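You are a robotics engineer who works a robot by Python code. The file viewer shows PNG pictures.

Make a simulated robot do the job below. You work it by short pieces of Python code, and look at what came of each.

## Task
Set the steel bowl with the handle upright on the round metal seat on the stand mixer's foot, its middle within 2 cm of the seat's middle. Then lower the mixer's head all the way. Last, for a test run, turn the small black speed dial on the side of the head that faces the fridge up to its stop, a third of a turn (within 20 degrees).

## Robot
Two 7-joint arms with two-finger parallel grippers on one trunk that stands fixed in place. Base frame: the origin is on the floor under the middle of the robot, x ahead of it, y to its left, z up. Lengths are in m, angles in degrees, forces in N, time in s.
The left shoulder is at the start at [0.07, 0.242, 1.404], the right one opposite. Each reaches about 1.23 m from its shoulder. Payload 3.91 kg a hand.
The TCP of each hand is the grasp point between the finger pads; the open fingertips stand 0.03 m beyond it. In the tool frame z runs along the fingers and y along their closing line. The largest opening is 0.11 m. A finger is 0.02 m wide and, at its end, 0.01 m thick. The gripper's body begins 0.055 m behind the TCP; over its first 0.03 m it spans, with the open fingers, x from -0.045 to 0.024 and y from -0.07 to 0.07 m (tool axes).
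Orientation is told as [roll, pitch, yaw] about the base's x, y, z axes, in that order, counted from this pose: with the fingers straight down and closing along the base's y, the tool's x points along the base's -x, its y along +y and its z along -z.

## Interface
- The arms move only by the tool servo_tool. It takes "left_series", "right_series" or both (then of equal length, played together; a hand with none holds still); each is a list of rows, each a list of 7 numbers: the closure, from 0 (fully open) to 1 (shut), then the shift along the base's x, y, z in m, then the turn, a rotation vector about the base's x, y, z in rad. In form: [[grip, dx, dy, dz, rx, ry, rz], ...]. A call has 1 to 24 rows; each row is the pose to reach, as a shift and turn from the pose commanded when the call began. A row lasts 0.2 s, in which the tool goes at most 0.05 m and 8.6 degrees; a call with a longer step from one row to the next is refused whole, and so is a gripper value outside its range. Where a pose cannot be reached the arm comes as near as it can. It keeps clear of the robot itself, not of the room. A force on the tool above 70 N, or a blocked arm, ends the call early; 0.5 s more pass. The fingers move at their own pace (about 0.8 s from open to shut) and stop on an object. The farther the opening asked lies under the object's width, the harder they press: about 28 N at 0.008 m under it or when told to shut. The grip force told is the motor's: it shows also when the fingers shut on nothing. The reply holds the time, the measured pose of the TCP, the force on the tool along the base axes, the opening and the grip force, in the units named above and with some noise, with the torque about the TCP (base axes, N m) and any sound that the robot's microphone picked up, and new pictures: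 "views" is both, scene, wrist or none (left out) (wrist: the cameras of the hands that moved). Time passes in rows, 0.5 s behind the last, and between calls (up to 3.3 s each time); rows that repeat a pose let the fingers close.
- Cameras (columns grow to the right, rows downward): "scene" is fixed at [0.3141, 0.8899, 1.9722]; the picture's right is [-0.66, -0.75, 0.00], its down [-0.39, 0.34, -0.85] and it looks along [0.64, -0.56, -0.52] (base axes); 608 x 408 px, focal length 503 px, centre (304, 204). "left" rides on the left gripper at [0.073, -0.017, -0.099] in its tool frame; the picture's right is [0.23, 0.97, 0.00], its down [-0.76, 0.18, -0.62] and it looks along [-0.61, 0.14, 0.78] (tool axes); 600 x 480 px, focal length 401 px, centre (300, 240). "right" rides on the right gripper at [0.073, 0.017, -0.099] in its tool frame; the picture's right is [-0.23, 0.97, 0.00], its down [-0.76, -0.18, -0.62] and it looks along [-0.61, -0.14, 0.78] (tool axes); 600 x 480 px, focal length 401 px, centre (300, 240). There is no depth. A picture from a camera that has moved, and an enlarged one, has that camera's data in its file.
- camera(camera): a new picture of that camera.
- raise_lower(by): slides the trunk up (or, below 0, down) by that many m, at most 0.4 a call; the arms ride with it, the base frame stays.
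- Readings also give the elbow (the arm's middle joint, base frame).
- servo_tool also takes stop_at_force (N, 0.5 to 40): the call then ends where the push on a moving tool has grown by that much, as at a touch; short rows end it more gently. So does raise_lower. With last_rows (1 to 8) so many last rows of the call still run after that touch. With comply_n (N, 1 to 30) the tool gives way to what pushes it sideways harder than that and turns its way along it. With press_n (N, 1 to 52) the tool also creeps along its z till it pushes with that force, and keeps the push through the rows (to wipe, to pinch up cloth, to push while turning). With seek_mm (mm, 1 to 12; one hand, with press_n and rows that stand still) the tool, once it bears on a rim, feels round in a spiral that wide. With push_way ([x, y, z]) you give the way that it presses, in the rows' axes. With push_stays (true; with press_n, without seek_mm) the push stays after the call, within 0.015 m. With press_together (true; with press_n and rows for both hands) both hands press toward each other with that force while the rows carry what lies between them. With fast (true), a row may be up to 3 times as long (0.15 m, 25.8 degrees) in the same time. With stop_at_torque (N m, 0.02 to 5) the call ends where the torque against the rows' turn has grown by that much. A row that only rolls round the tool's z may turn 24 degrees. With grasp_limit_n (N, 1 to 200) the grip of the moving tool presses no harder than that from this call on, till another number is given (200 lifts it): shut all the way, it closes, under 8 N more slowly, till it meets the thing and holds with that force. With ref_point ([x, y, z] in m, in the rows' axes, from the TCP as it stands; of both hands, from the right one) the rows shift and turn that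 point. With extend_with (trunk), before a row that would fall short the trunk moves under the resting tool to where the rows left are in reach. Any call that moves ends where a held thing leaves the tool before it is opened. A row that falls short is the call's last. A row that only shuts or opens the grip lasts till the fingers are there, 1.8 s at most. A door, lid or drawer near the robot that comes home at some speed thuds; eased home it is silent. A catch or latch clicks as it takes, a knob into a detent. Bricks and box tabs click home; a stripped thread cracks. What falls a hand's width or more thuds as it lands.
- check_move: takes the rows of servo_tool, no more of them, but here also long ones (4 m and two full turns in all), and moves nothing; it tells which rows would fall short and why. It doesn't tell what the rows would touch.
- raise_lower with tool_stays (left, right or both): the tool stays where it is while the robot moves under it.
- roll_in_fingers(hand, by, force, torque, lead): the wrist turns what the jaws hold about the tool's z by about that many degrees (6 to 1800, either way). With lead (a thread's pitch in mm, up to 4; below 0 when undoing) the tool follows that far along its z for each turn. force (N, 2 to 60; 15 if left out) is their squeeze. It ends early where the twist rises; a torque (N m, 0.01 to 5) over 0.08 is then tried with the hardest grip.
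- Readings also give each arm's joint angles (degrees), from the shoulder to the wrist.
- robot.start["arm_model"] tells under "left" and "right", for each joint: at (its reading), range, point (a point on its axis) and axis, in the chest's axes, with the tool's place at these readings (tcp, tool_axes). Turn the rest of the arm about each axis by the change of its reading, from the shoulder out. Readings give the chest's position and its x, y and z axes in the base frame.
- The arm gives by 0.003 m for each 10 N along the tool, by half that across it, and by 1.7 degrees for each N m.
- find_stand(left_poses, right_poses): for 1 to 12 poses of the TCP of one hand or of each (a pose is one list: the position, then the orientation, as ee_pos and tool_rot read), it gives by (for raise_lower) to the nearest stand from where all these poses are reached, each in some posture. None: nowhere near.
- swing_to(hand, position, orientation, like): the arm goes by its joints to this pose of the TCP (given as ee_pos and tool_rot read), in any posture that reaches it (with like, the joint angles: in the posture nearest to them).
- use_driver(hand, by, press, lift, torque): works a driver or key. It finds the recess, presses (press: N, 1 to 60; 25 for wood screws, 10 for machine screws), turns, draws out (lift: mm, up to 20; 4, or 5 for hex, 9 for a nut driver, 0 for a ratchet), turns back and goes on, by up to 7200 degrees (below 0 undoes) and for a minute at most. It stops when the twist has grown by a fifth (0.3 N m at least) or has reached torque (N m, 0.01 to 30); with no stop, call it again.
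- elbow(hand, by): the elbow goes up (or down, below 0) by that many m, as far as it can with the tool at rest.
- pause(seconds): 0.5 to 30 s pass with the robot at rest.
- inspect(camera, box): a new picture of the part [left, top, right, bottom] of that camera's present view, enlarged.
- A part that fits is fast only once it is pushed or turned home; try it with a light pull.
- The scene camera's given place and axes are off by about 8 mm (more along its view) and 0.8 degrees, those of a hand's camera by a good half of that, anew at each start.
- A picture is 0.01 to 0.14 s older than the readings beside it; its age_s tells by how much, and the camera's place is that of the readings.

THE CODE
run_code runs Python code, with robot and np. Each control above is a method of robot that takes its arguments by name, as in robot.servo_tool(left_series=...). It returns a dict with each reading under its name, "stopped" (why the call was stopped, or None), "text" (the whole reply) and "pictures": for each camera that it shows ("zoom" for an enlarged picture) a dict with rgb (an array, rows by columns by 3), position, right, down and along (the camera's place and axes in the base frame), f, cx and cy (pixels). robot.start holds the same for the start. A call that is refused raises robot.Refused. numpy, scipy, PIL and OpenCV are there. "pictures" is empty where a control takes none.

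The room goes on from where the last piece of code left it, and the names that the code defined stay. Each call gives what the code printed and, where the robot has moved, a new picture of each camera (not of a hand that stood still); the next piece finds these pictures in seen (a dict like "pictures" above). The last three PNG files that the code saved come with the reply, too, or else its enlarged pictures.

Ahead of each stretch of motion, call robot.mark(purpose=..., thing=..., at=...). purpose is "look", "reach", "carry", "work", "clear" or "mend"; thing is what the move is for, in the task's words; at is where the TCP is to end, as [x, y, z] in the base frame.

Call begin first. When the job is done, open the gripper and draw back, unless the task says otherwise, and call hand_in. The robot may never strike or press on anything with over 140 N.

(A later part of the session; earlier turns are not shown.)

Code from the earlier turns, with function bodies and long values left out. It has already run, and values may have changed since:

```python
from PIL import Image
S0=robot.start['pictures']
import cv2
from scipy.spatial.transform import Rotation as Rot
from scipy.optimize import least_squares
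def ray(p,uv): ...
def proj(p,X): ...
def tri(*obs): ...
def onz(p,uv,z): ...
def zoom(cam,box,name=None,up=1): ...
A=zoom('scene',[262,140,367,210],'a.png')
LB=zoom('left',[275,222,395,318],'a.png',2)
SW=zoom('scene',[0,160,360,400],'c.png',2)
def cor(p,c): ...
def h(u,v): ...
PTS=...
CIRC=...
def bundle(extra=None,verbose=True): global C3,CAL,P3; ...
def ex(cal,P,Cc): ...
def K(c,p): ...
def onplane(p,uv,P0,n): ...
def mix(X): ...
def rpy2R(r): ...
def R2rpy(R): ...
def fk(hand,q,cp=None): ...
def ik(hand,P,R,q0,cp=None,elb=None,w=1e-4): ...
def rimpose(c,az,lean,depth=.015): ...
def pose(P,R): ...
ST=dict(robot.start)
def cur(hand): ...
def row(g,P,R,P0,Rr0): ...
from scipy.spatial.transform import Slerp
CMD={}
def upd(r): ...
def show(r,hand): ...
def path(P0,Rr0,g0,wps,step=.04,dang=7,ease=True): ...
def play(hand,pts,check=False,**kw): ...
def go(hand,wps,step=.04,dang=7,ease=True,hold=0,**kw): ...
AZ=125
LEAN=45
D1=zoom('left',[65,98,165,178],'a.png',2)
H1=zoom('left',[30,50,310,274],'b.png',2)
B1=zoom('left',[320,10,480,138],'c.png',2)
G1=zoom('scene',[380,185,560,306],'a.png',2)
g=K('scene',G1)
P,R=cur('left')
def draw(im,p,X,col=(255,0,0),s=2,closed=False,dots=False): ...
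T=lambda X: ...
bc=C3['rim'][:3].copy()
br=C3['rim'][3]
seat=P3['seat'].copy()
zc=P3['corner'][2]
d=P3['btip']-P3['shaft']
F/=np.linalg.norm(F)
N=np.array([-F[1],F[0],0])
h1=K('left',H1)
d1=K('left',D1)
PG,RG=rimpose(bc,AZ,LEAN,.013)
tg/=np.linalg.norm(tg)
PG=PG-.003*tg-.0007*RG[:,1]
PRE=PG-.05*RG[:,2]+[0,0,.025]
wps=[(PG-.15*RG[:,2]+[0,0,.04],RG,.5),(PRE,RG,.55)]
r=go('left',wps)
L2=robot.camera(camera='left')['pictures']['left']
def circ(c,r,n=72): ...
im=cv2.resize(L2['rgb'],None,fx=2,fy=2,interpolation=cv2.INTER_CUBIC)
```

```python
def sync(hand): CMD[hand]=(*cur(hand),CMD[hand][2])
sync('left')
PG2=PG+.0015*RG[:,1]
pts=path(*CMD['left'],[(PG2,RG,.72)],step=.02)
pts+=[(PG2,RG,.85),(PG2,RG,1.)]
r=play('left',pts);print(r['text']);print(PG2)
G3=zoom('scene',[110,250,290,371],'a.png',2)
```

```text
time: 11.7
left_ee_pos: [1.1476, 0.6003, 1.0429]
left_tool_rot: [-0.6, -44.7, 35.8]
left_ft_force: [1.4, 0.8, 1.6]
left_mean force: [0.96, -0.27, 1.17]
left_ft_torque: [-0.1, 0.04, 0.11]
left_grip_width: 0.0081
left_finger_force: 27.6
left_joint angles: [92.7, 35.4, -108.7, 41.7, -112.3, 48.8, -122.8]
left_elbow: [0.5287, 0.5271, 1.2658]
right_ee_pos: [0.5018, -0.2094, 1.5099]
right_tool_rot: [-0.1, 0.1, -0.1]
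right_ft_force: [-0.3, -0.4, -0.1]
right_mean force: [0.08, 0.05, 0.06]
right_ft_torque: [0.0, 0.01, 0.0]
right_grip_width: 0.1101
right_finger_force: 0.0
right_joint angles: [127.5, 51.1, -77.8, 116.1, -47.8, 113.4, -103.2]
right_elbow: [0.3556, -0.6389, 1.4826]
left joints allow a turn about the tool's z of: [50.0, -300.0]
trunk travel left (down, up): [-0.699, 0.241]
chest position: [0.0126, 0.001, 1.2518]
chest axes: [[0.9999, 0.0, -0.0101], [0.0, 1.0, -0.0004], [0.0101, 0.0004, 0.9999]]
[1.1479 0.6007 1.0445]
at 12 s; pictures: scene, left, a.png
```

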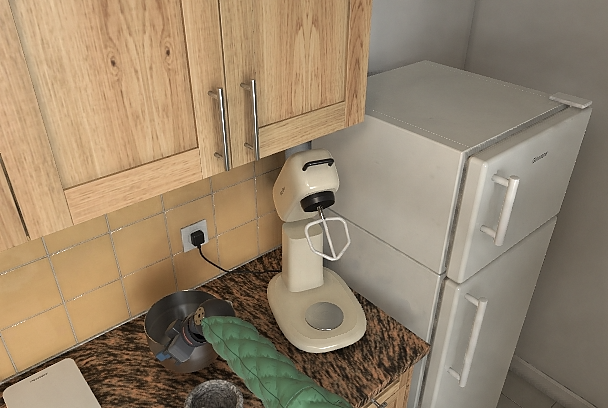

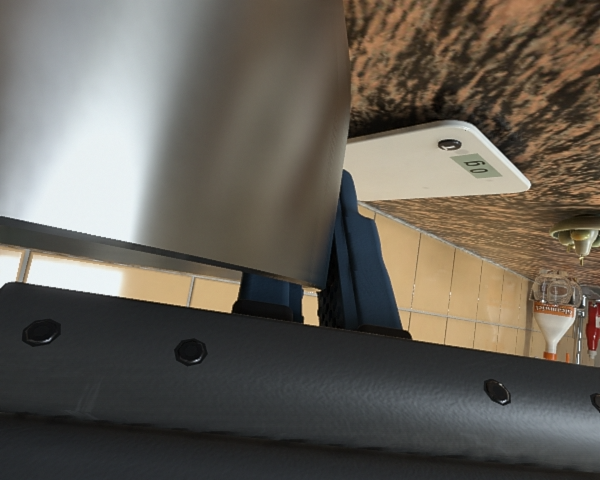

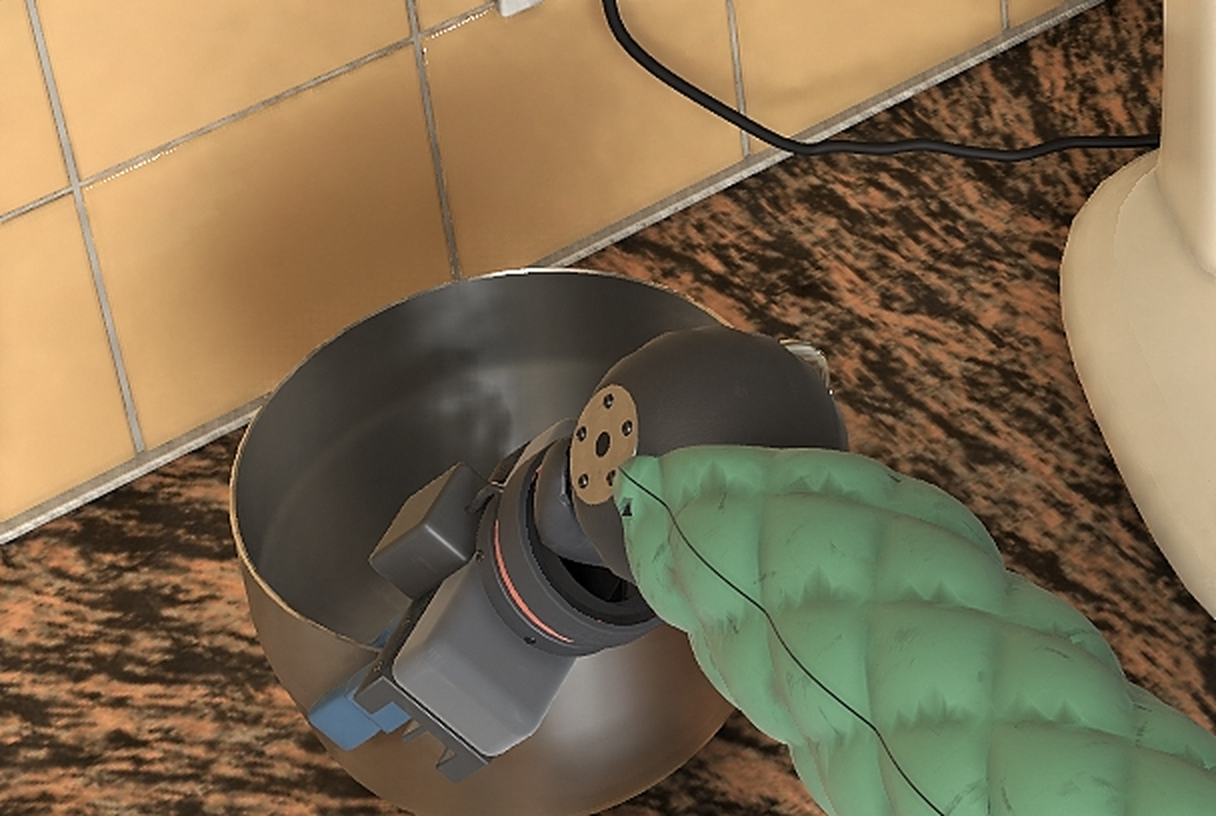

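```python
PGm,RGm=cur('left')
Rz=lambda a:Rot.from_euler('z',a,degrees=True).as_matrix()
off=PGm-bc
def held(c,a): return np.array(c)+Rz(a)@off,Rz(a)@RG,1.
sc=np.array([seat[0],seat[1],seat[2]+bc[2]-zc])
robot.mark(purpose='carry',thing='steel bowl with the handle',at=held(sc,-55)[0].tolist())
CMD['left']=(PGm,RG,1.)
wps=[held(bc+[-.004,-.004,.035],0),held(bc+[-.04,-.06,.08],-12)]
r=go('left',wps,step=.022,hold=2);print(r['text'])
G4=zoom('scene',[140,240,320,361],'a.png',2)
im=cv2.resize(G4['rgb'],None,fx=2,fy=2,interpolation=cv2.INTER_CUBIC)
draw(im,K('scene',G4),circ(bc+[-.04,-.06,.08],br));Image.fromarray(im).save('b.png')
```

```text
time: 14.6
left_ee_pos: [1.1285, 0.5502, 1.1252]
left_tool_rot: [-0.2, -45.0, 23.4]
left_ft_force: [0.3, -0.1, -5.8]
left_mean force: [-0.11, -0.21, -5.61]
left_ft_torque: [0.51, 0.15, 0.0]
left_grip_width: 0.0084
left_finger_force: 28.0
left_joint angles: [99.5, 41.0, -108.4, 55.5, -110.2, 49.5, -130.0]
left_elbow: [0.4964, 0.5718, 1.3134]
right_ee_pos: [0.5004, -0.2081, 1.5101]
right_tool_rot: [-0.1, 0.1, -0.1]
right_ft_force: [-0.2, -0.1, -0.3]
right_mean force: [0.15, -0.12, 0.09]
right_ft_torque: [0.02, 0.01, 0.0]
right_grip_width: 0.1101
right_finger_force: 0.1
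right_joint angles: [127.5, 51.1, -77.7, 116.2, -47.8, 113.4, -103.1]
right_elbow: [0.3534, -0.6411, 1.4841]
left joints allow a turn about the tool's z of: [40.0, -310.0]
trunk travel left (down, up): [-0.699, 0.241]
chest position: [0.0131, 0.0012, 1.254]
chest axes: [[0.9999, 0.0, -0.0106], [0.0, 1.0, -0.0009], [0.0106, 0.0009, 0.9999]]
at 15 s; pictures: scene, left, a.png, b.png
```

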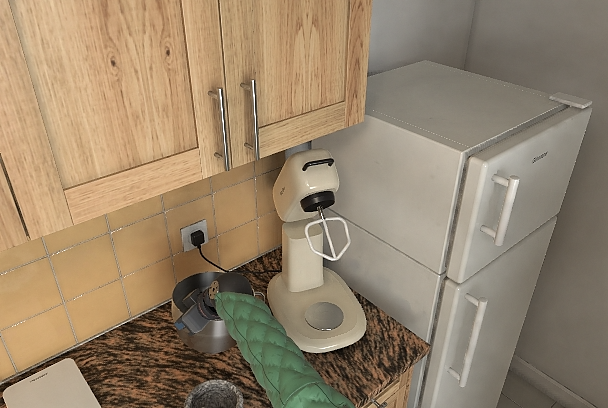

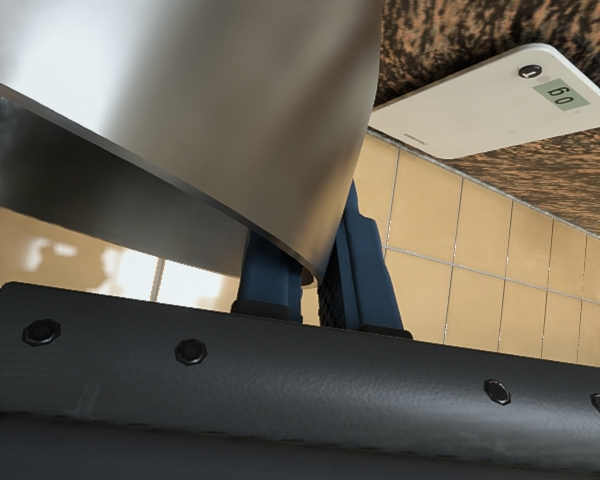

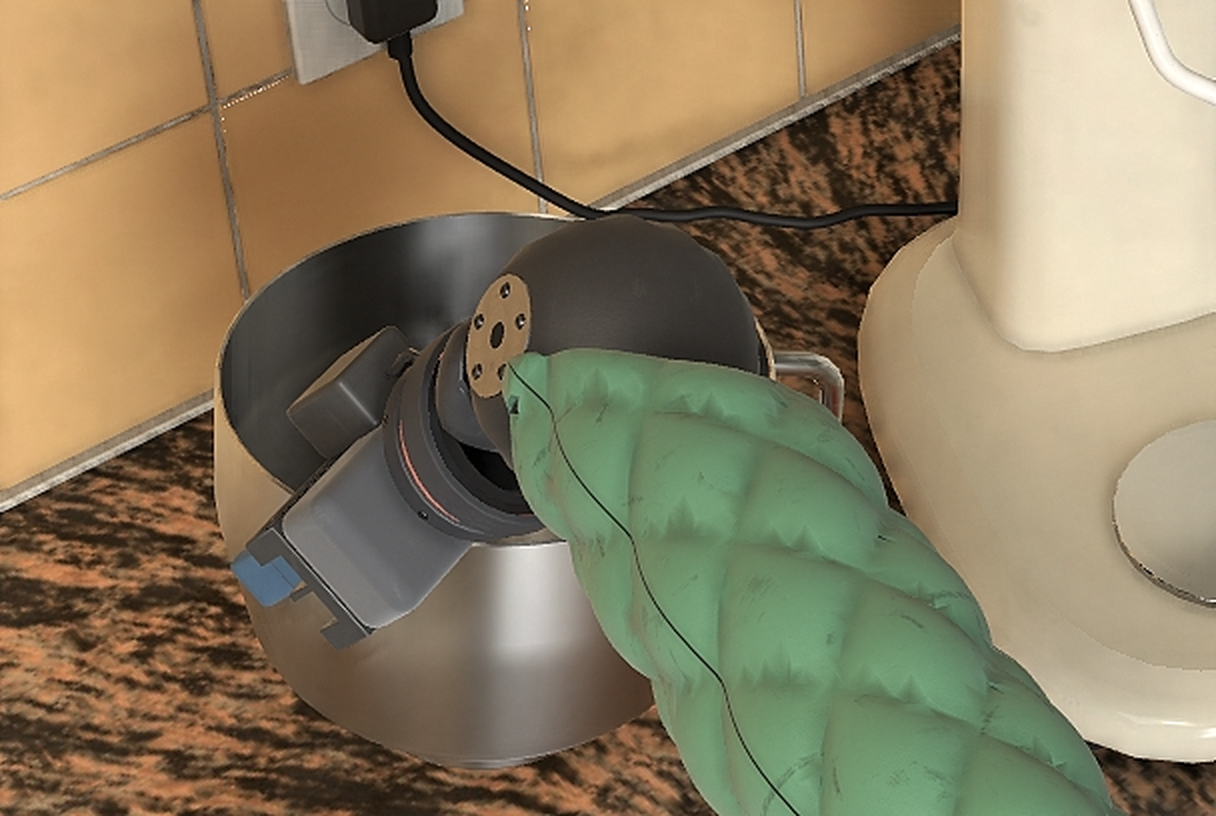

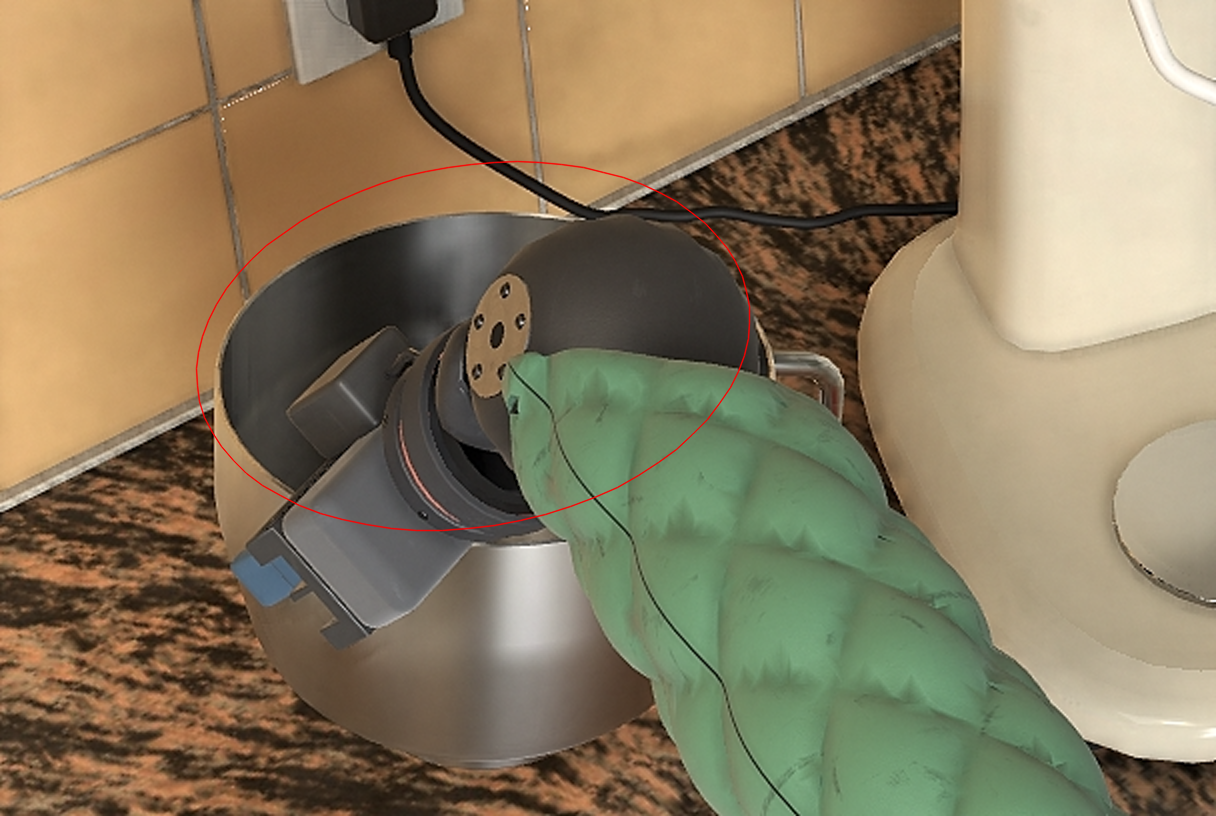

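```python
rr=robot.camera(camera='left');L4=rr['pictures']['left']
def fitrim(obs,c0,n0=(0,0)):
    def unp(x):
        n=np.array([x[3],x[4],1.]);return x[:3],n/np.linalg.norm(n)
    def pts3(c,n,m=720):
        a=np.cross(n,[0,1,0]);a/=np.linalg.norm(a);b=np.cross(n,a);t=np.linspace(0,2*np.pi,m)[:,None]
        return c+br*(np.cos(t)*a+np.sin(t)*b)
    def res(x):
        c,n=unp(x);X=pts3(c,n);r=[]
        for p,uvs,sg in obs:
            U=proj(p,X);z=(X-p['position'])@p['along']
            for uv in uvs:
                d=np.linalg.norm(U-uv,axis=1)+1e6*(z<.005);i=min(int(np.argmin(d)),len(U)-2)
                t=U[i+1]-U[i];t/=np.linalg.norm(t);e=np.array(uv)-U[i]
                r.append((t[0]*e[1]-t[1]*e[0])*z[i]/p['f']/sg)
        return r
    s=least_squares(res,list(c0)+list(n0),x_scale=.01,diff_step=1e-5)
    c,n=unp(s.x);return c,n,pts3(c,n,90),np.array(s.fun)
obs=[(K('scene',G4),[h(*a) for a in [(221,380),(240,312),(300,260),(380,226),(480,213),(570,218),(768,350),(530,543),(475,543),(285,487),(240,440)]],.001),
     (K('left',L4),[(0,90),(100,140),(200,195),(270,240),(305,268),(230,276),(150,255),(70,230),(0,206)],.001)]
c4,n4,X,e=fitrim(obs,bc+[-.04,-.06,.06],(.1,-.15));print(c4,n4,np.degrees(np.arccos(n4[2])),e)
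for nm,c,p in (('a.png','scene',G4),('b.png','left',L4)):
    im=cv2.resize(p['rgb'],None,fx=2,fy=2,interpolation=cv2.INTER_CUBIC);q=K(c,p)
    draw(im,q,X[(X-q['position'])@q['along']>.02],dots=True);Image.fromarray(im).save(nm)
print('foot',c4-n4*.152)
```

```text
[1.155  0.4588 1.1294] [ 0.0075 -0.1585  0.9873] 9.12825985680086 [-0.9492  0.1865 -0.0276  0.3539 -0.2689  0.0693 -0.7237  0.3051  0.0962
  0.6148 -0.2464 -0.1386  0.0091  0.0221 -0.2497 -0.6056 -0.5414  0.1012
  0.2275 -0.0552]
foot [1.1539 0.4829 0.9793]
at 15 s; pictures: a.png, b.png
```

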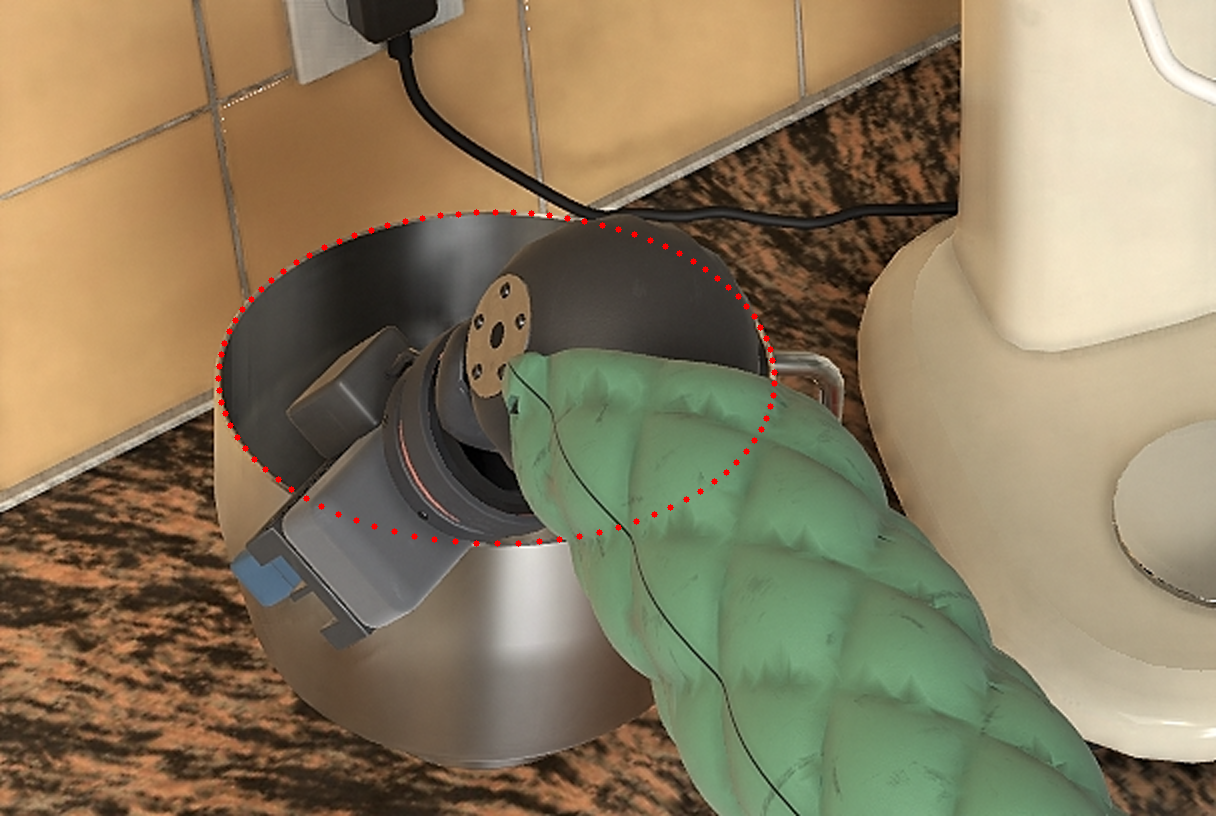

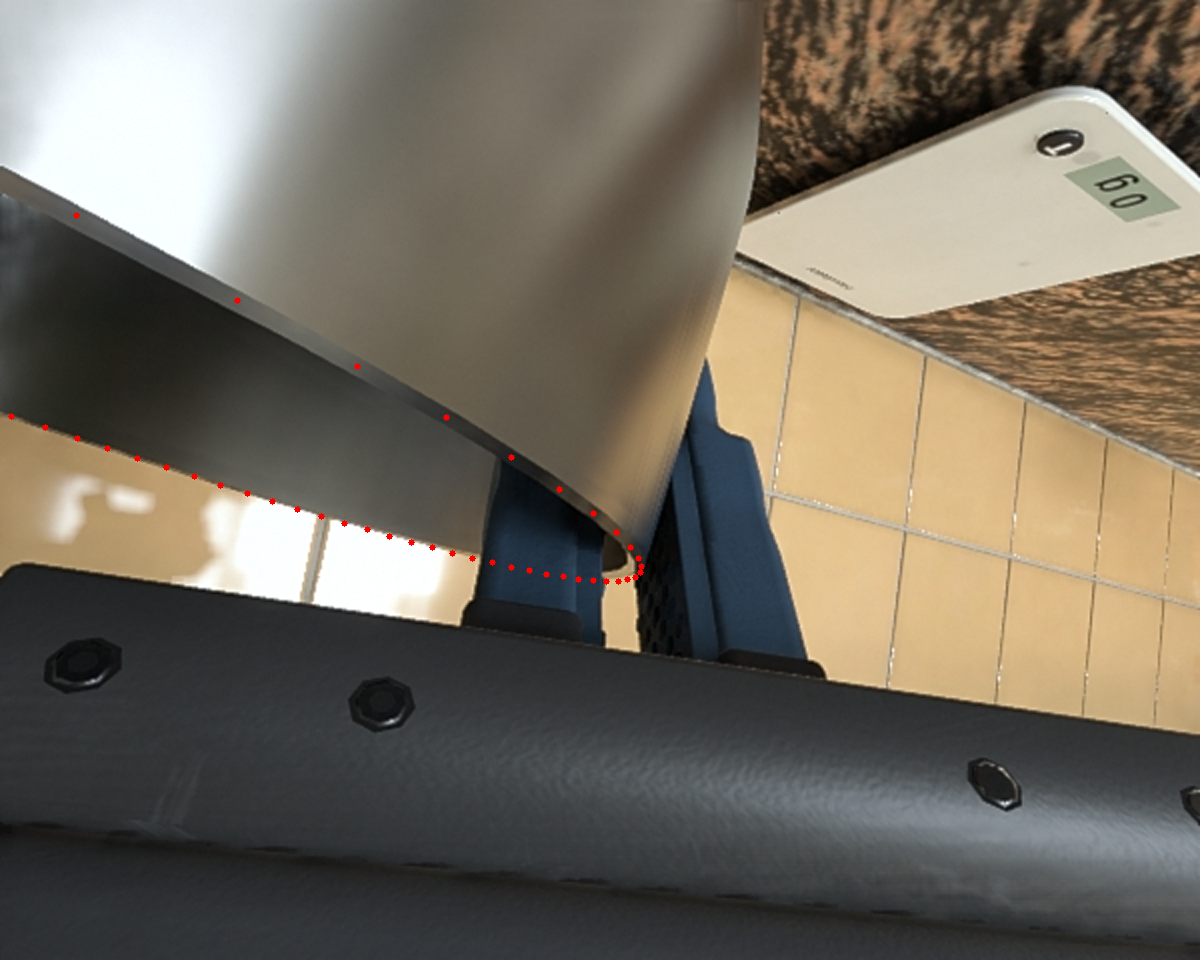

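```python
def unmix(u,v,z): return seat+u*F+v*N+np.array([0,0,z])
def boxd(X,lo,hi): return np.linalg.norm(np.maximum(0,np.maximum(np.array(lo)-X,X-np.array(hi))),axis=-1)
def handdist(P,R,X):
    Y=(np.array(X)-P)@R
    return dict(body=boxd(Y,[-.045,-.07,-.09],[.024,.07,-.05]).min(),flange=boxd(Y,[-.04,-.04,-.14],[.04,.04,-.085]).min(),wrist=(np.linalg.norm(Y-[0,0,-.19],axis=1)-.062).min(),cam=(np.linalg.norm(Y-[.073,-.017,-.099],axis=1)-.03).min())
bp=[unmix(*a) for a in [(-.022,0,.3125),(-.01,-.055,.307),(.029,-.053,.262),(.063,0,.241),(.028,.053,.262)]]
BEAT=np.concatenate([np.linspace(bp[i],bp[i+1],10) for i in range(4)])
def align(a,b):
    v=np.cross(a,b);s=np.linalg.norm(v);return Rot.from_rotvec(v/s*np.arctan2(s,np.dot(a,b))).as_matrix()
P4,R4=cur('left');LV=align(n4,[0,0,1])
def held(c,a): return np.array(c)+Rz(a)@LV@(P4-c4),Rz(a)@LV@R4,1.
for a in (-30,-40,-50):
    for dz in (0,.025):
        P,R,_=held(sc+[0,0,dz],a);print(a,dz,P,R2rpy(R).round(),{k:round(v,3) for k,v in handdist(P,R,BEAT).items()})
sync('left')
wps=[held([1.10,.33,1.135],-25),held(sc+[0,0,.022],-42)]
print(go('left',wps+[held(sc,-42)],check=True))
```

```text
-30 0 [1.0837 0.2633 1.0805] [-12. -41.   1.] {'body': np.float64(0.022), 'flange': np.float64(0.023), 'wrist': np.float64(0.049), 'cam': np.float64(0.084)}
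-30 0.025 [1.0837 0.2633 1.1055] [-12. -41.   1.] {'body': np.float64(0.001), 'flange': np.float64(0.011), 'wrist': np.float64(0.056), 'cam': np.float64(0.068)}
-40 0 [1.0991 0.2581 1.0805] [-12. -41.  -9.] {'body': np.float64(0.026), 'flange': np.float64(0.021), 'wrist': np.float64(0.046), 'cam': np.float64(0.09)}
-40 0.025 [1.0991 0.2581 1.1055] [-12. -41.  -9.] {'body': np.float64(0.007), 'flange': np.float64(0.013), 'wrist': np.float64(0.051), 'cam': np.float64(0.074)}
-50 0 [1.1134 0.2503 1.0805] [-12. -41. -19.] {'body': np.float64(0.031), 'flange': np.float64(0.023), 'wrist': np.float64(0.042), 'cam': np.float64(0.094)}
-50 0.025 [1.1134 0.2503 1.1055] [-12. -41. -19.] {'body': np.float64(0.012), 'flange': np.float64(0.019), 'wrist': np.float64(0.047), 'cam': np.float64(0.077)}
('every row is in reach', 11)
at 15 s; pictures: scene
```

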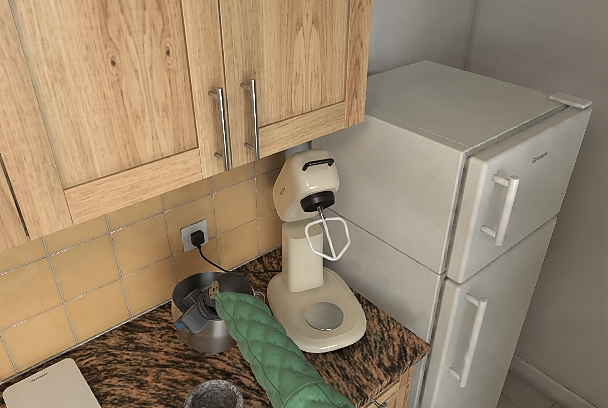

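```python
AA=-60
wps=[held([1.10,.34,1.135],-38),held(sc+[0,0,.02],AA)]
pts=path(*CMD['left'],wps,step=.026,dang=6)
print(min(min(handdist(P,R,BEAT).values()) for P,R,g in pts),play('left',pts+[held(sc,AA)],check=True))
chk=play('left',pts+[held(sc,AA)],check=True)[0]
assert chk.startswith('every')
robot.mark(purpose='carry',thing='steel bowl with the handle',at=held(sc,AA)[0].tolist())
r=play('left',pts);print(r['text'],pts[-1][0])
G5=zoom('scene',[230,200,440,341],'a.png',2)
L5=robot.camera(camera='left')['pictures']['left'];Image.fromarray(L5['rgb']).resize((1200,960),Image.LANCZOS).save('b.png')
```

```text
0.016670056572975663 ('left hand would fall short: row 7, 8, 9, 10, 11, 12, 13, 14, 15, 16, 17 (row 7: joint 7 at its end (1 is at the shoulder); short by 0.016 m and 4.0 degrees; another posture of the arm reaches the last pose; with extend_with the robot looks for a place from which the rows are in reach)', 17)
Traceback (most recent call last):
  File "code20", line 7, in <module>
    assert chk.startswith('every')
           ~~~~~~~~~~~~~~^^^^^^^^^
AssertionError
at 15 s; pictures: scene
```

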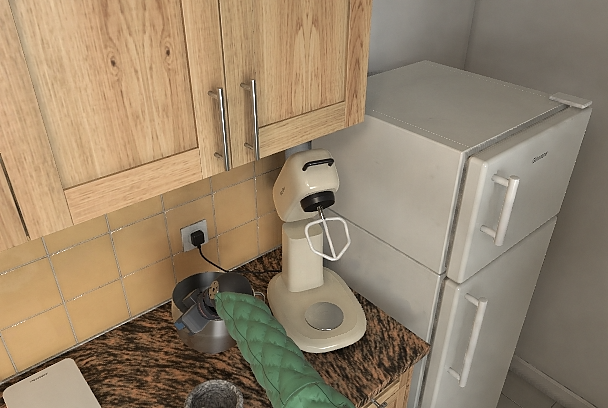

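```python
for a1,AA in [(-20,-42),(-20,-48),(-20,-54),(-15,-60)]:
    wps=[held([1.10,.34,1.135],a1),held(sc+[0,0,.018],AA)]
    pts=path(*CMD['left'],wps,step=.026,dang=6)
    q=np.array(ST['left_joint angles'])
    for P,R,g in pts: q,e=ik('left',P,R,q,ST['chest position'])
    print(a1,AA,q.round(),min(min(handdist(P,R,BEAT).values()) for P,R,g in pts),play('left',pts+[held(sc,AA)],check=True))
```

```text
-20 -42 [  94.   35.  -99.   65.  -85.   42. -166.] 0.010458682669682792 ('every row is in reach', 15)
-20 -48 [  87.   34.  -87.   63.  -90.   48. -172.] 0.012617320484047024 ('left hand would fall short: row 13, 14, 15 (row 13: joint 7 at its end (1 is at the shoulder); short by 0.013 m and 2.0 degrees; another posture of the arm reaches the last pose; with extend_with the robot looks for a place from which the rows are in reach)', 15)
-20 -54 [  88.   34.  -89.   63.  -90.   47. -172.] 0.013187757859469663 ('left hand would fall short: row 11, 12, 13, 14, 15 (row 11: joint 7 at its end (1 is at the shoulder); short by 0.011 m and 2.0 degrees; another posture of the arm reaches the last pose; with extend_with the robot looks for a place from which the rows are in reach)', 15)
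-15 -60 [  89.   33.  -91.   63.  -90.   45. -172.] 0.012144305189775675 ('left hand would fall short: row 11, 12, 13, 14, 15 (row 11: joint 7 at its end (1 is at the shoulder); short by 0.021 m and 5.0 degrees; another posture of the arm reaches the last pose; with extend_with the robot looks for a place from which the rows are in reach)', 15)
at 15 s; pictures: scene
```

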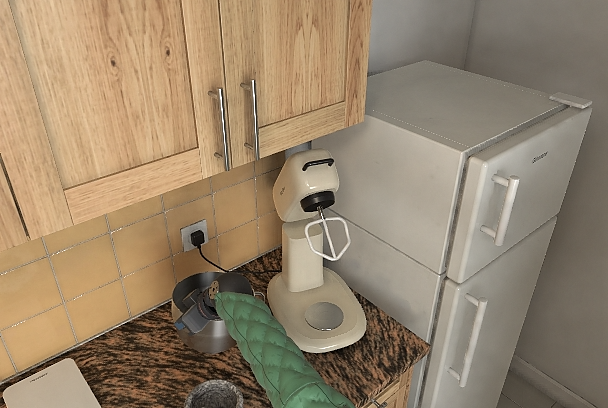

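```python
def boxlines(lo,hi):
    c=np.array([[x,y,z] for x in (lo[0],hi[0]) for y in (lo[1],hi[1]) for z in (lo[2],hi[2])])
    return [c[[i,j]] for i in range(8) for j in range(i) if bin(i^j).count('1')==1]
HB=[([-.024,-.07,-.085],[.024,.07,-.05]),([-.048,-.025,-.09],[-.02,.025,-.055])]
def handdist(P,R,X):
    Y=(np.array(X)-P)@R
    fl=np.hypot(np.maximum(0,np.hypot(Y[:,0],Y[:,1])-.043),np.maximum(0,np.abs(Y[:,2]+.115)-.03))
    return dict(body=min(boxd(Y,*b).min() for b in HB),flange=fl.min(),wrist=(np.linalg.norm(Y-[0,0,-.19],axis=1)-.062).min(),cam=(np.linalg.norm(Y-[.073,-.017,-.099],axis=1)-.03).min())
im=cv2.resize(G4['rgb'],None,fx=2,fy=2,interpolation=cv2.INTER_CUBIC);g=K('scene',G4)
for b_ in HB:
    for l in boxlines(*b_): draw(im,g,l@R4.T+P4,(255,255,0))
draw(im,g,np.array(circ([0,0,-.1],.043))@R4.T+P4)
Image.fromarray(im).save('a.png')
AA=-40
for dz in (0,.017):
    P,R,_=held(sc+[0,0,dz],AA);print(handdist(P,R,BEAT))
```

```text
{'body': np.float64(0.03414714340368325), 'flange': np.float64(0.03481016094531006), 'wrist': np.float64(0.04559416706342578), 'cam': np.float64(0.08963208757769836)}
{'body': np.float64(0.019341550094160706), 'flange': np.float64(0.02564239218032653), 'wrist': np.float64(0.04869681431517352), 'cam': np.float64(0.07844256160228393)}
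at 15 s; pictures: a.png
```

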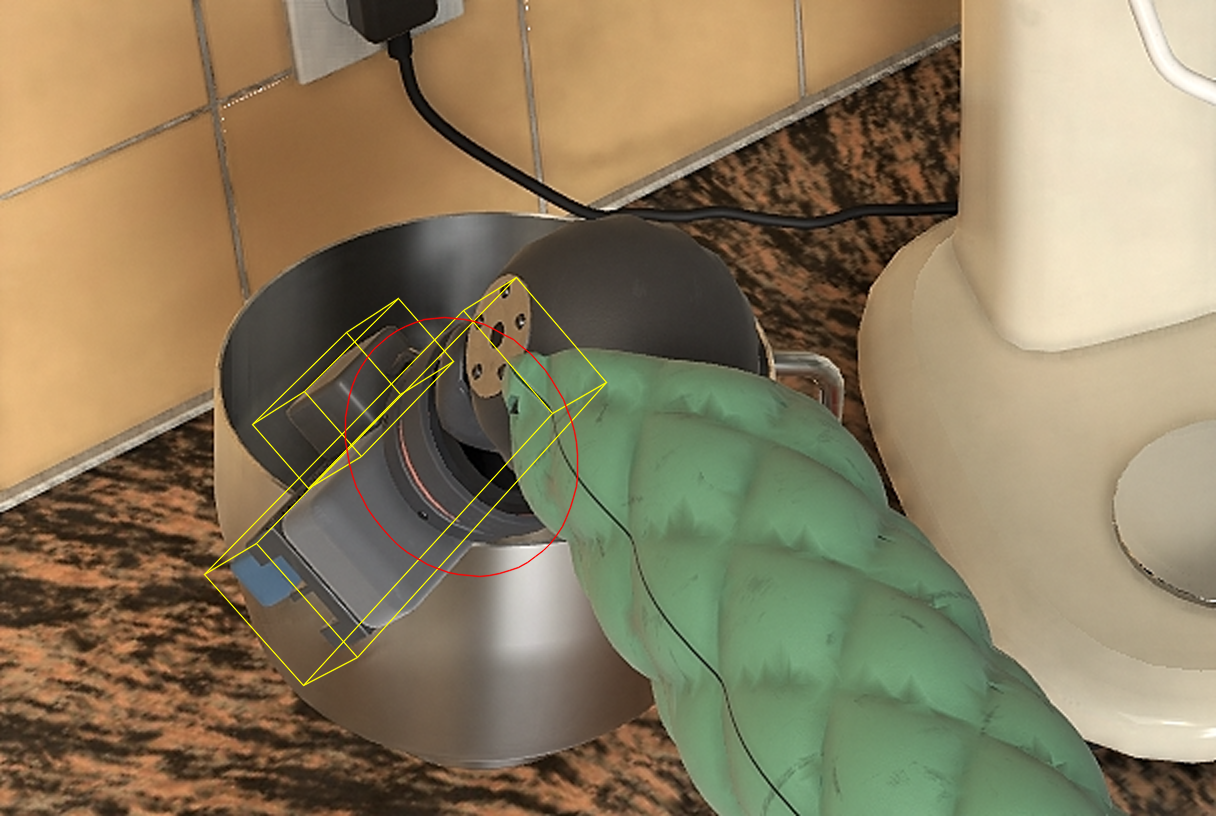

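```python
wps=[held([1.10,.34,1.133],-22),held(sc+[0,0,.017],AA)]
pts=path(*CMD['left'],wps,step=.026,dang=6)
chk=play('left',pts+[held(sc,AA)],check=True)[0]
assert chk.startswith('every'),chk
robot.mark(purpose='carry',thing='steel bowl with the handle',at=held(sc,AA)[0].tolist())
r=play('left',pts);print(r['text'],pts[-1][0])
G5=zoom('scene',[230,200,440,341],'a.png',2)
L5=robot.camera(camera='left')['pictures']['left'];Image.fromarray(L5['rgb']).resize((1200,960),Image.LANCZOS).save('b.png')
```

```text
time: 17.8
left_ee_pos: [1.099, 0.2551, 1.0983]
left_tool_rot: [-11.4, -41.2, -8.8]
left_ft_force: [-0.3, 1.1, -4.7]
left_ft_torque: [0.53, -0.22, 0.02]
left_grip_width: 0.0085
left_finger_force: 27.9
left_joint angles: [94.2, 36.7, -98.1, 68.2, -90.3, 43.3, -159.6]
left_elbow: [0.5207, 0.5336, 1.2833]
right_ee_pos: [0.5002, -0.2106, 1.5087]
right_tool_rot: [0.0, 0.1, -0.1]
right_ft_force: [-0.3, -0.4, 0.0]
right_ft_torque: [0.01, 0.03, -0.01]
right_grip_width: 0.1101
right_finger_force: 0.1
right_joint angles: [127.6, 51.1, -77.7, 116.1, -47.8, 113.5, -103.1]
right_elbow: [0.3598, -0.6402, 1.4829]
left joints allow a turn about the tool's z of: [10.0, -330.0]
trunk travel left (down, up): [-0.699, 0.241]
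chest position: [0.0115, -0.0, 1.2512]
chest axes: [[0.9999, 0.0, -0.0105], [0.0, 1.0, 0.0], [0.0105, 0.0, 0.9999]] [1.0991 0.2581 1.0975]
at 18 s; pictures: scene, left, a.png, b.png
```

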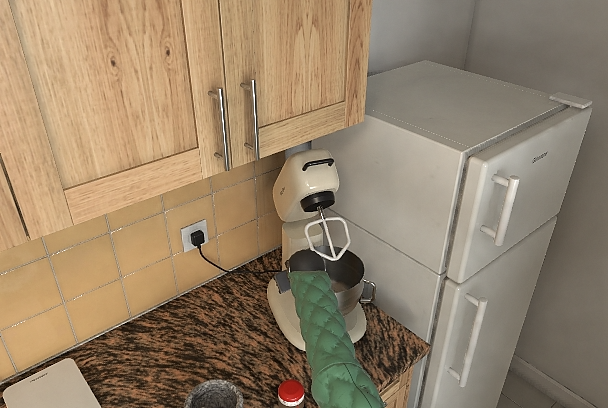

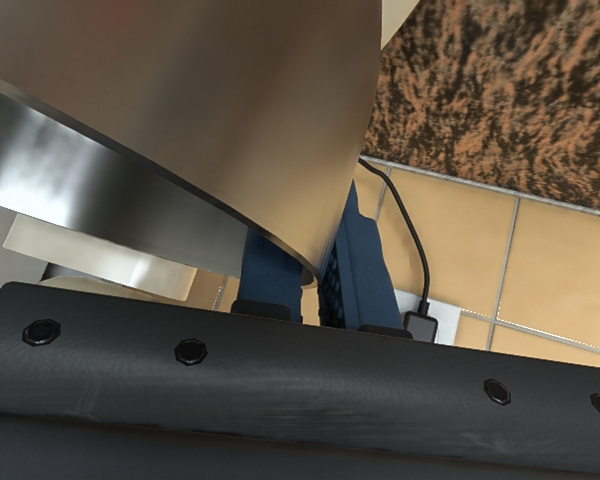

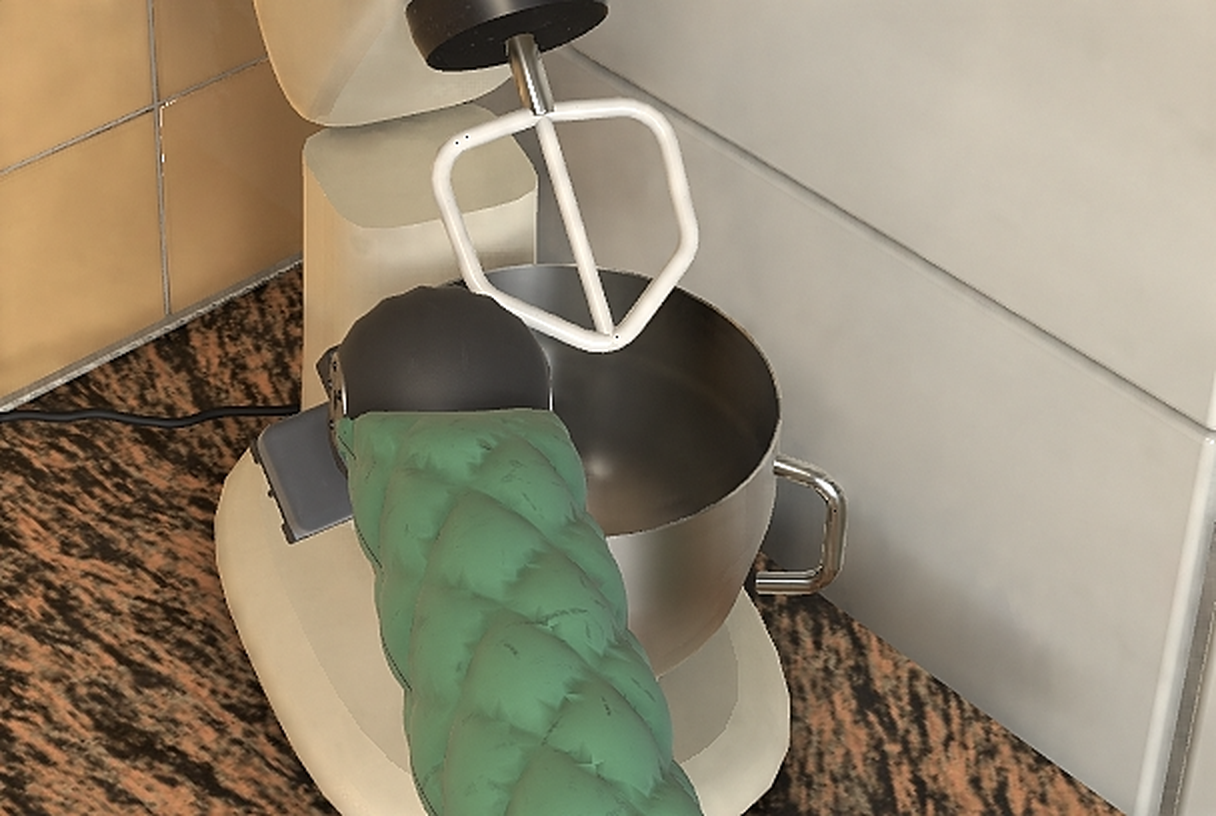

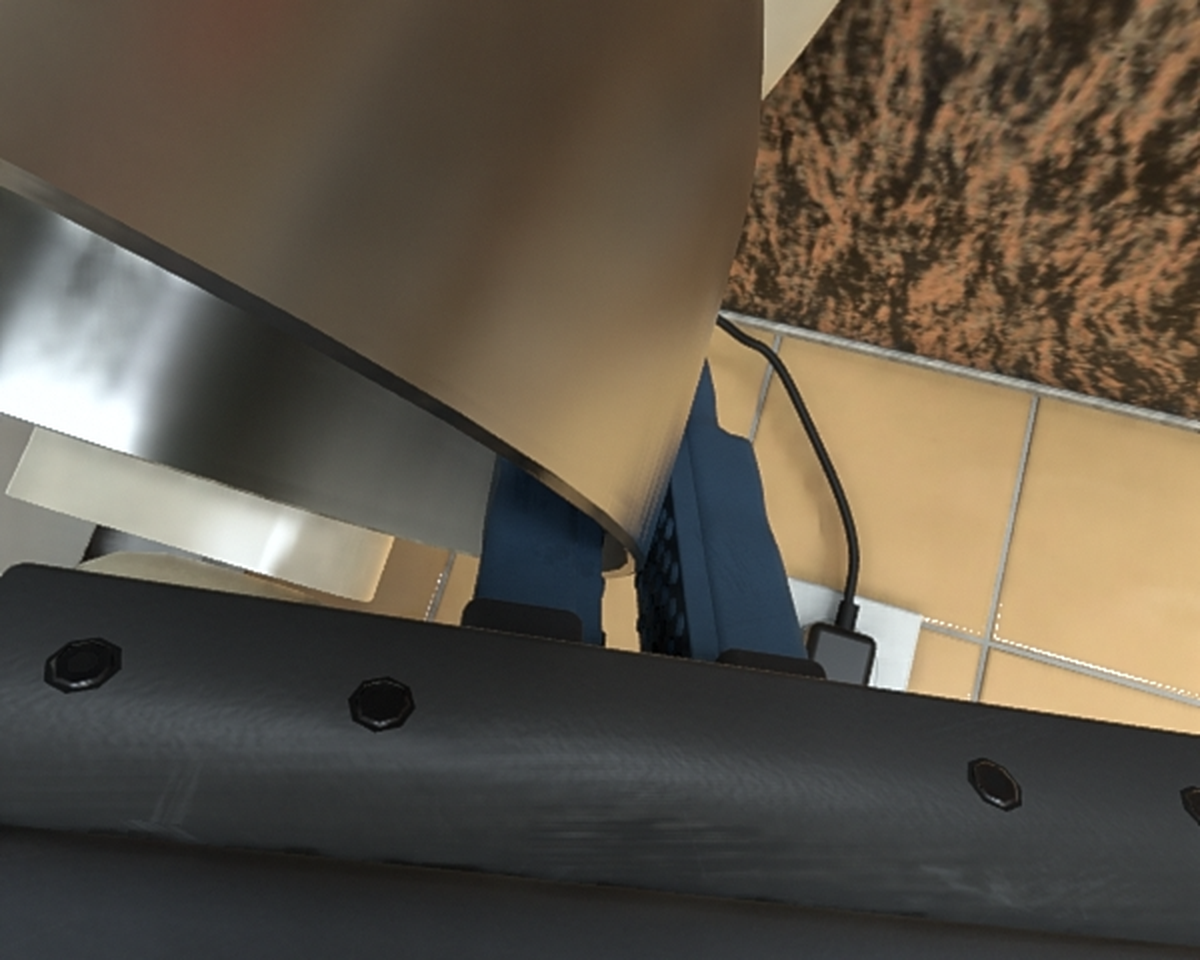

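```python
obs=[(K('scene',G5),[h(*a) for a in [(490,269),(550,265),(620,271),(700,298),(755,348),(779,410),(762,465),(700,513),(620,535)]],.001),
     (K('left',L5),[(0,88),(100,138),(200,193),(270,239),(305,268),(230,276),(150,254),(70,229),(0,206)],.001)]
c5,n5,X,e=fitrim(obs,sc+[0,0,.017],(.01,.01));print(c5,n5,np.degrees(np.arccos(n5[2])),e.round(1))
print('foot - seat',c5-n5*.152-seat)
```

```text
[1.0623 0.1674 1.1169] [-0.004  -0.0097  0.9999] 0.5988029309691935 [ 0.4 -0.5  0.   0.8 -1.  -0.3  0.6  0.2 -0.3 -0.2  0.   0.2 -0.1 -0.5
 -0.6 -0.3  0.1  0.5]
foot - seat [ 0.0011 -0.0037  0.0177]
at 18 s; pictures: none, as the robot has not moved
```

```python
rows=[[1,-.0005,.002,-.005,0,0,0],[1,-.001,.0035,-.010,0,0,0]]+[[1,-.001,.0035,-z,0,0,0] for z in (.013,.015,.017,.019,.021,.023,.025)]
r=upd(robot.servo_tool(left_series=rows,stop_at_force=5));print(r['text']);sync('left')
```

```text
time: 19.7
left_ee_pos: [1.0987, 0.2598, 1.0832]
left_tool_rot: [-11.7, -41.2, -8.6]
left_ft_force: [0.7, 1.0, -2.4]
left_ft_torque: [0.46, -0.22, 0.01]
left_grip_width: 0.0083
left_finger_force: 28.1
left_joint angles: [93.0, 37.2, -97.8, 68.2, -90.4, 42.4, -160.2]
left_elbow: [0.5231, 0.5409, 1.2718]
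right_ee_pos: [0.5018, -0.2102, 1.5086]
right_tool_rot: [0.0, 0.1, -0.1]
right_ft_force: [-0.3, 0.3, -0.2]
right_ft_torque: [-0.01, -0.02, -0.01]
right_grip_width: 0.1101
right_finger_force: 0.1
right_joint angles: [127.5, 51.1, -77.7, 116.0, -47.8, 113.5, -103.1]
right_elbow: [0.357, -0.636, 1.48]
left joints allow a turn about the tool's z of: [10.0, -330.0]
trunk travel left (down, up): [-0.698, 0.242]
chest position: [0.0113, -0.0001, 1.2512]
chest axes: [[0.9999, 0.0, -0.0104], [0.0, 1.0, 0.0001], [0.0104, -0.0001, 0.9999]]
stopped in row 7 (left hand): the force on the tool changed by as much as was asked; the commanded pose now lies on the row's line, as far along as the tool got
at 20 s; pictures: scene, left
```

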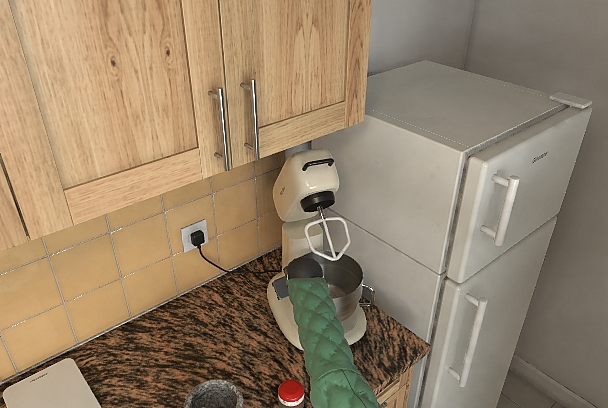

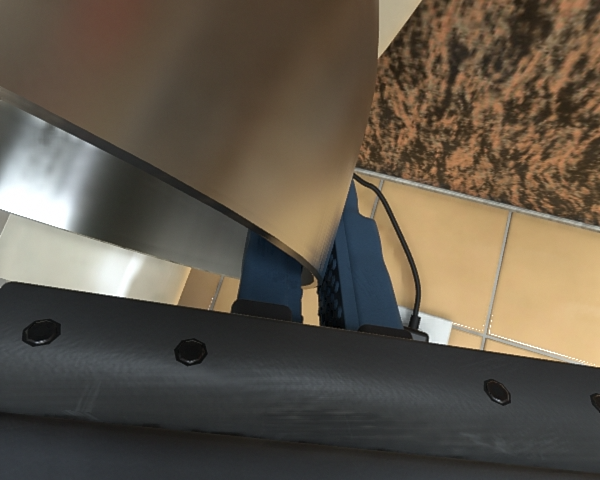

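```python
Zv=np.array([0,0,1.])
HINGE=np.array([-.21,.197]);TILT=50.3
def rot2(p,a):
    a=np.radians(a);d=np.array(p)-HINGE
    return HINGE+np.stack([d[...,0]*np.cos(a)-d[...,1]*np.sin(a),d[...,0]*np.sin(a)+d[...,1]*np.cos(a)],-1)
BAR=np.array([-.0567,.4582]);print('bar lowered',rot2(BAR,-TILT),'foot',rot2([-.074,.4369],-TILT),'shaft',rot2([-.0502,.3337],-TILT))
def headpts(a):
    g=np.array([[u,v,z] for u in np.linspace(-.24,.06,31) for v in np.linspace(-.064,.064,13) for z in np.linspace(.18,.295,12)])
    q=rot2(g[:,[0,2]],a);return seat+q[:,:1]*F+g[:,1:2]*N+q[:,1:]*Zv
BOWL=np.concatenate([circ(sc-[0,0,d],br,120) for d in (0,.01,.02,.03,.04)])
def fingd(P,R,g,X):
    Y=(np.array(X)-P)@R;w=.055*(1-g);Y[:,1]=np.abs(Y[:,1])
    return min(boxd(Y,[-.01,w,.01],[.01,w+.01,.03]).min(),boxd(Y,[-.012,w,-.05],[.012,w+.016,.01]).min())
def barpose(a,e,back=0.,g=.7):
    b=rot2(BAR,-a);d=np.cos(np.radians(e))*F+np.sin(np.radians(e))*Zv
    z=-d;x=N;y=np.cross(z,x)
    return unmix(b[0],0,b[1])+(.018+back)*d,np.array([x,y,z]).T,g
P5,R5=cur('left')
PB,RB,_=barpose(0,25,.055)
sl=Slerp([0,1],Rot.from_matrix([R5,RB]))
Pa=P5+[0,0,-.001]
wps=[(Pa-.06*R5[:,2]+[0,0,.004],R5,.6),(np.array([.985,.305,1.22]),sl(.25).as_matrix(),.6),(np.array([.985,.235,1.385]),sl(.8).as_matrix(),.65),(PB,RB,.7)]
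pts=[(Pa,R5,.88),(Pa,R5,.62)]+path(Pa,R5,.62,wps,step=.033,dang=7)
HP=headpts(TILT)
for P,R,g in pts: print(P,round(g,2),'bowl',round(fingd(P,R,g,BOWL),3),round(min(handdist(P,R,BOWL).values()),3),'beater',round(min(fingd(P,R,g,BEAT),*handdist(P,R,BEAT).values()),3),'head',round(min(fingd(P,R,g,HP),*handdist(P,R,HP).values()),3))
print(play('left',pts,check=True),play('left',pts[::2]+[barpose(a,25-.4*a) for a in (0,10,20,30,40,50)],check=True))
```

```text
bar lowered [0.0889 0.2459] foot [0.0615 0.2456] shaft [-0.0027  0.1614]
[1.0987 0.2598 1.0822] 0.88 bowl 0.0 0.005 beater 0.032 head 0.132
[1.0987 0.2598 1.0822] 0.62 bowl 0.014 0.005 beater 0.032 head 0.132
[1.0913 0.2637 1.0923] 0.62 bowl 0.014 0.016 beater 0.021 head 0.133
[1.0763 0.2713 1.1125] 0.61 bowl 0.017 0.038 beater 0.011 head 0.133
[1.0563 0.28   1.1372] 0.6 bowl 0.022 0.066 beater 0.013 head 0.134
[1.0302 0.2897 1.1615] 0.6 bowl 0.041 0.097 beater 0.041 head 0.141
[1.0039 0.2988 1.1855] 0.6 bowl 0.067 0.13 beater 0.045 head 0.15
[0.987  0.3044 1.2096] 0.6 bowl 0.092 0.158 beater 0.052 head 0.155
[0.985  0.3041 1.2344] 0.6 bowl 0.112 0.178 beater 0.06 head 0.145
[0.985  0.299  1.2605] 0.61 bowl 0.131 0.193 beater 0.072 head 0.126
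[0.985  0.29   1.2874] 0.62 bowl 0.152 0.204 beater 0.087 head 0.107
[0.985  0.2782 1.314 ] 0.63 bowl 0.175 0.215 beater 0.098 head 0.093
[0.985  0.2645 1.3396] 0.63 bowl 0.198 0.228 beater 0.107 head 0.087
[0.985  0.25   1.3633] 0.64 bowl 0.222 0.242 beater 0.118 head 0.088
[0.985  0.2355 1.3843] 0.65 bowl 0.244 0.256 beater 0.128 head 0.094
[0.9942 0.2197 1.4025] 0.67 bowl 0.265 0.268 beater 0.134 head 0.09
[1.0178 0.2008 1.4189] 0.68 bowl 0.287 0.279 beater 0.134 head 0.072
[1.0412 0.1842 1.4307] 0.69 bowl 0.305 0.289 beater 0.137 head 0.061
[1.0528 0.1757 1.4362] 0.7 bowl 0.313 0.295 beater 0.141 head 0.057
('every row is in reach', 19) ('every row is in reach', 16)
at 20 s; pictures: scene
```

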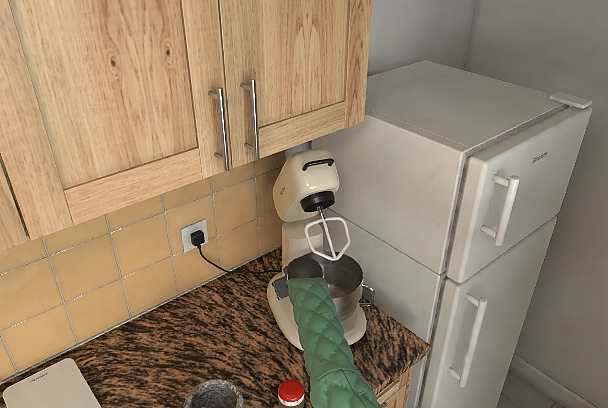

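```python
wps[0]=(Pa-.06*R5[:,2]+[0,.014,-.002],R5,.55)
wps[1]=(np.array([.985,.31,1.22]),wps[1][1],.6)
pts=[(Pa,R5,.88),(Pa,R5,.55)]+path(Pa,R5,.55,wps,step=.033,dang=7)
cb=min(fingd(P,R,g,BOWL) for P,R,g in pts[1:]);ce=min(min(fingd(P,R,g,BEAT),*handdist(P,R,BEAT).values()) for P,R,g in pts)
print(cb,ce);assert cb>.008 and ce>.015
robot.mark(purpose='clear',thing='steel bowl with the handle',at=pts[6][0].tolist())
r=play('left',pts[:7]);print(r['stopped'],r['left_ft_force'])
assert r['stopped'] is None
robot.mark(purpose='reach',thing="mixer's head",at=barpose(0,25)[0].tolist())
r=play('left',pts[7:]);print(r['text'],PB)
G6=zoom('scene',[230,120,440,261],'a.png',2)
L6=robot.camera(camera='left')['pictures']['left']
im=cv2.resize(L6['rgb'],None,fx=2,fy=2,interpolation=cv2.INTER_CUBIC)
draw(im,K('left',L6),[unmix(-.074,-.035,.4369),unmix(BAR[0],-.035,BAR[1]),unmix(BAR[0],.035,BAR[1]),unmix(-.074,.035,.4369)]);Image.fromarray(im).save('b.png')
```

```text
0.011004923770148837 0.02127082347691691
None [0.4, -0.6, 0.4]
time: 27.4
left_ee_pos: [1.0492, 0.1793, 1.4336]
left_tool_rot: [-65.1, -0.2, 70.5]
left_ft_force: [-0.3, 0.1, 0.1]
left_ft_torque: [-0.01, -0.01, 0.01]
left_grip_width: 0.0321
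left_finger_force: 0.0
left_joint angles: [107.9, 37.5, -88.8, 79.5, -109.9, 45.5, -56.3]
left_elbow: [0.5014, 0.5406, 1.3904]
right_ee_pos: [0.5006, -0.2119, 1.5095]
right_tool_rot: [0.0, 0.1, -0.1]
right_ft_force: [-0.4, -0.4, 0.0]
right_ft_torque: [0.01, 0.04, 0.0]
right_grip_width: 0.1101
right_finger_force: 0.1
right_joint angles: [127.5, 51.0, -77.6, 115.9, -47.8, 113.6, -103.2]
right_elbow: [0.3577, -0.6391, 1.4806]
left joints allow a turn about the tool's z of: [120.0, -270.0]
trunk travel left (down, up): [-0.698, 0.242]
chest position: [0.0117, -0.0006, 1.2503]
chest axes: [[1.0, -0.0001, -0.0095], [0.0001, 1.0, 0.0004], [0.0095, -0.0004, 1.0]] [1.0528 0.1757 1.4362]
at 27 s; pictures: scene, left, a.png, b.png
```

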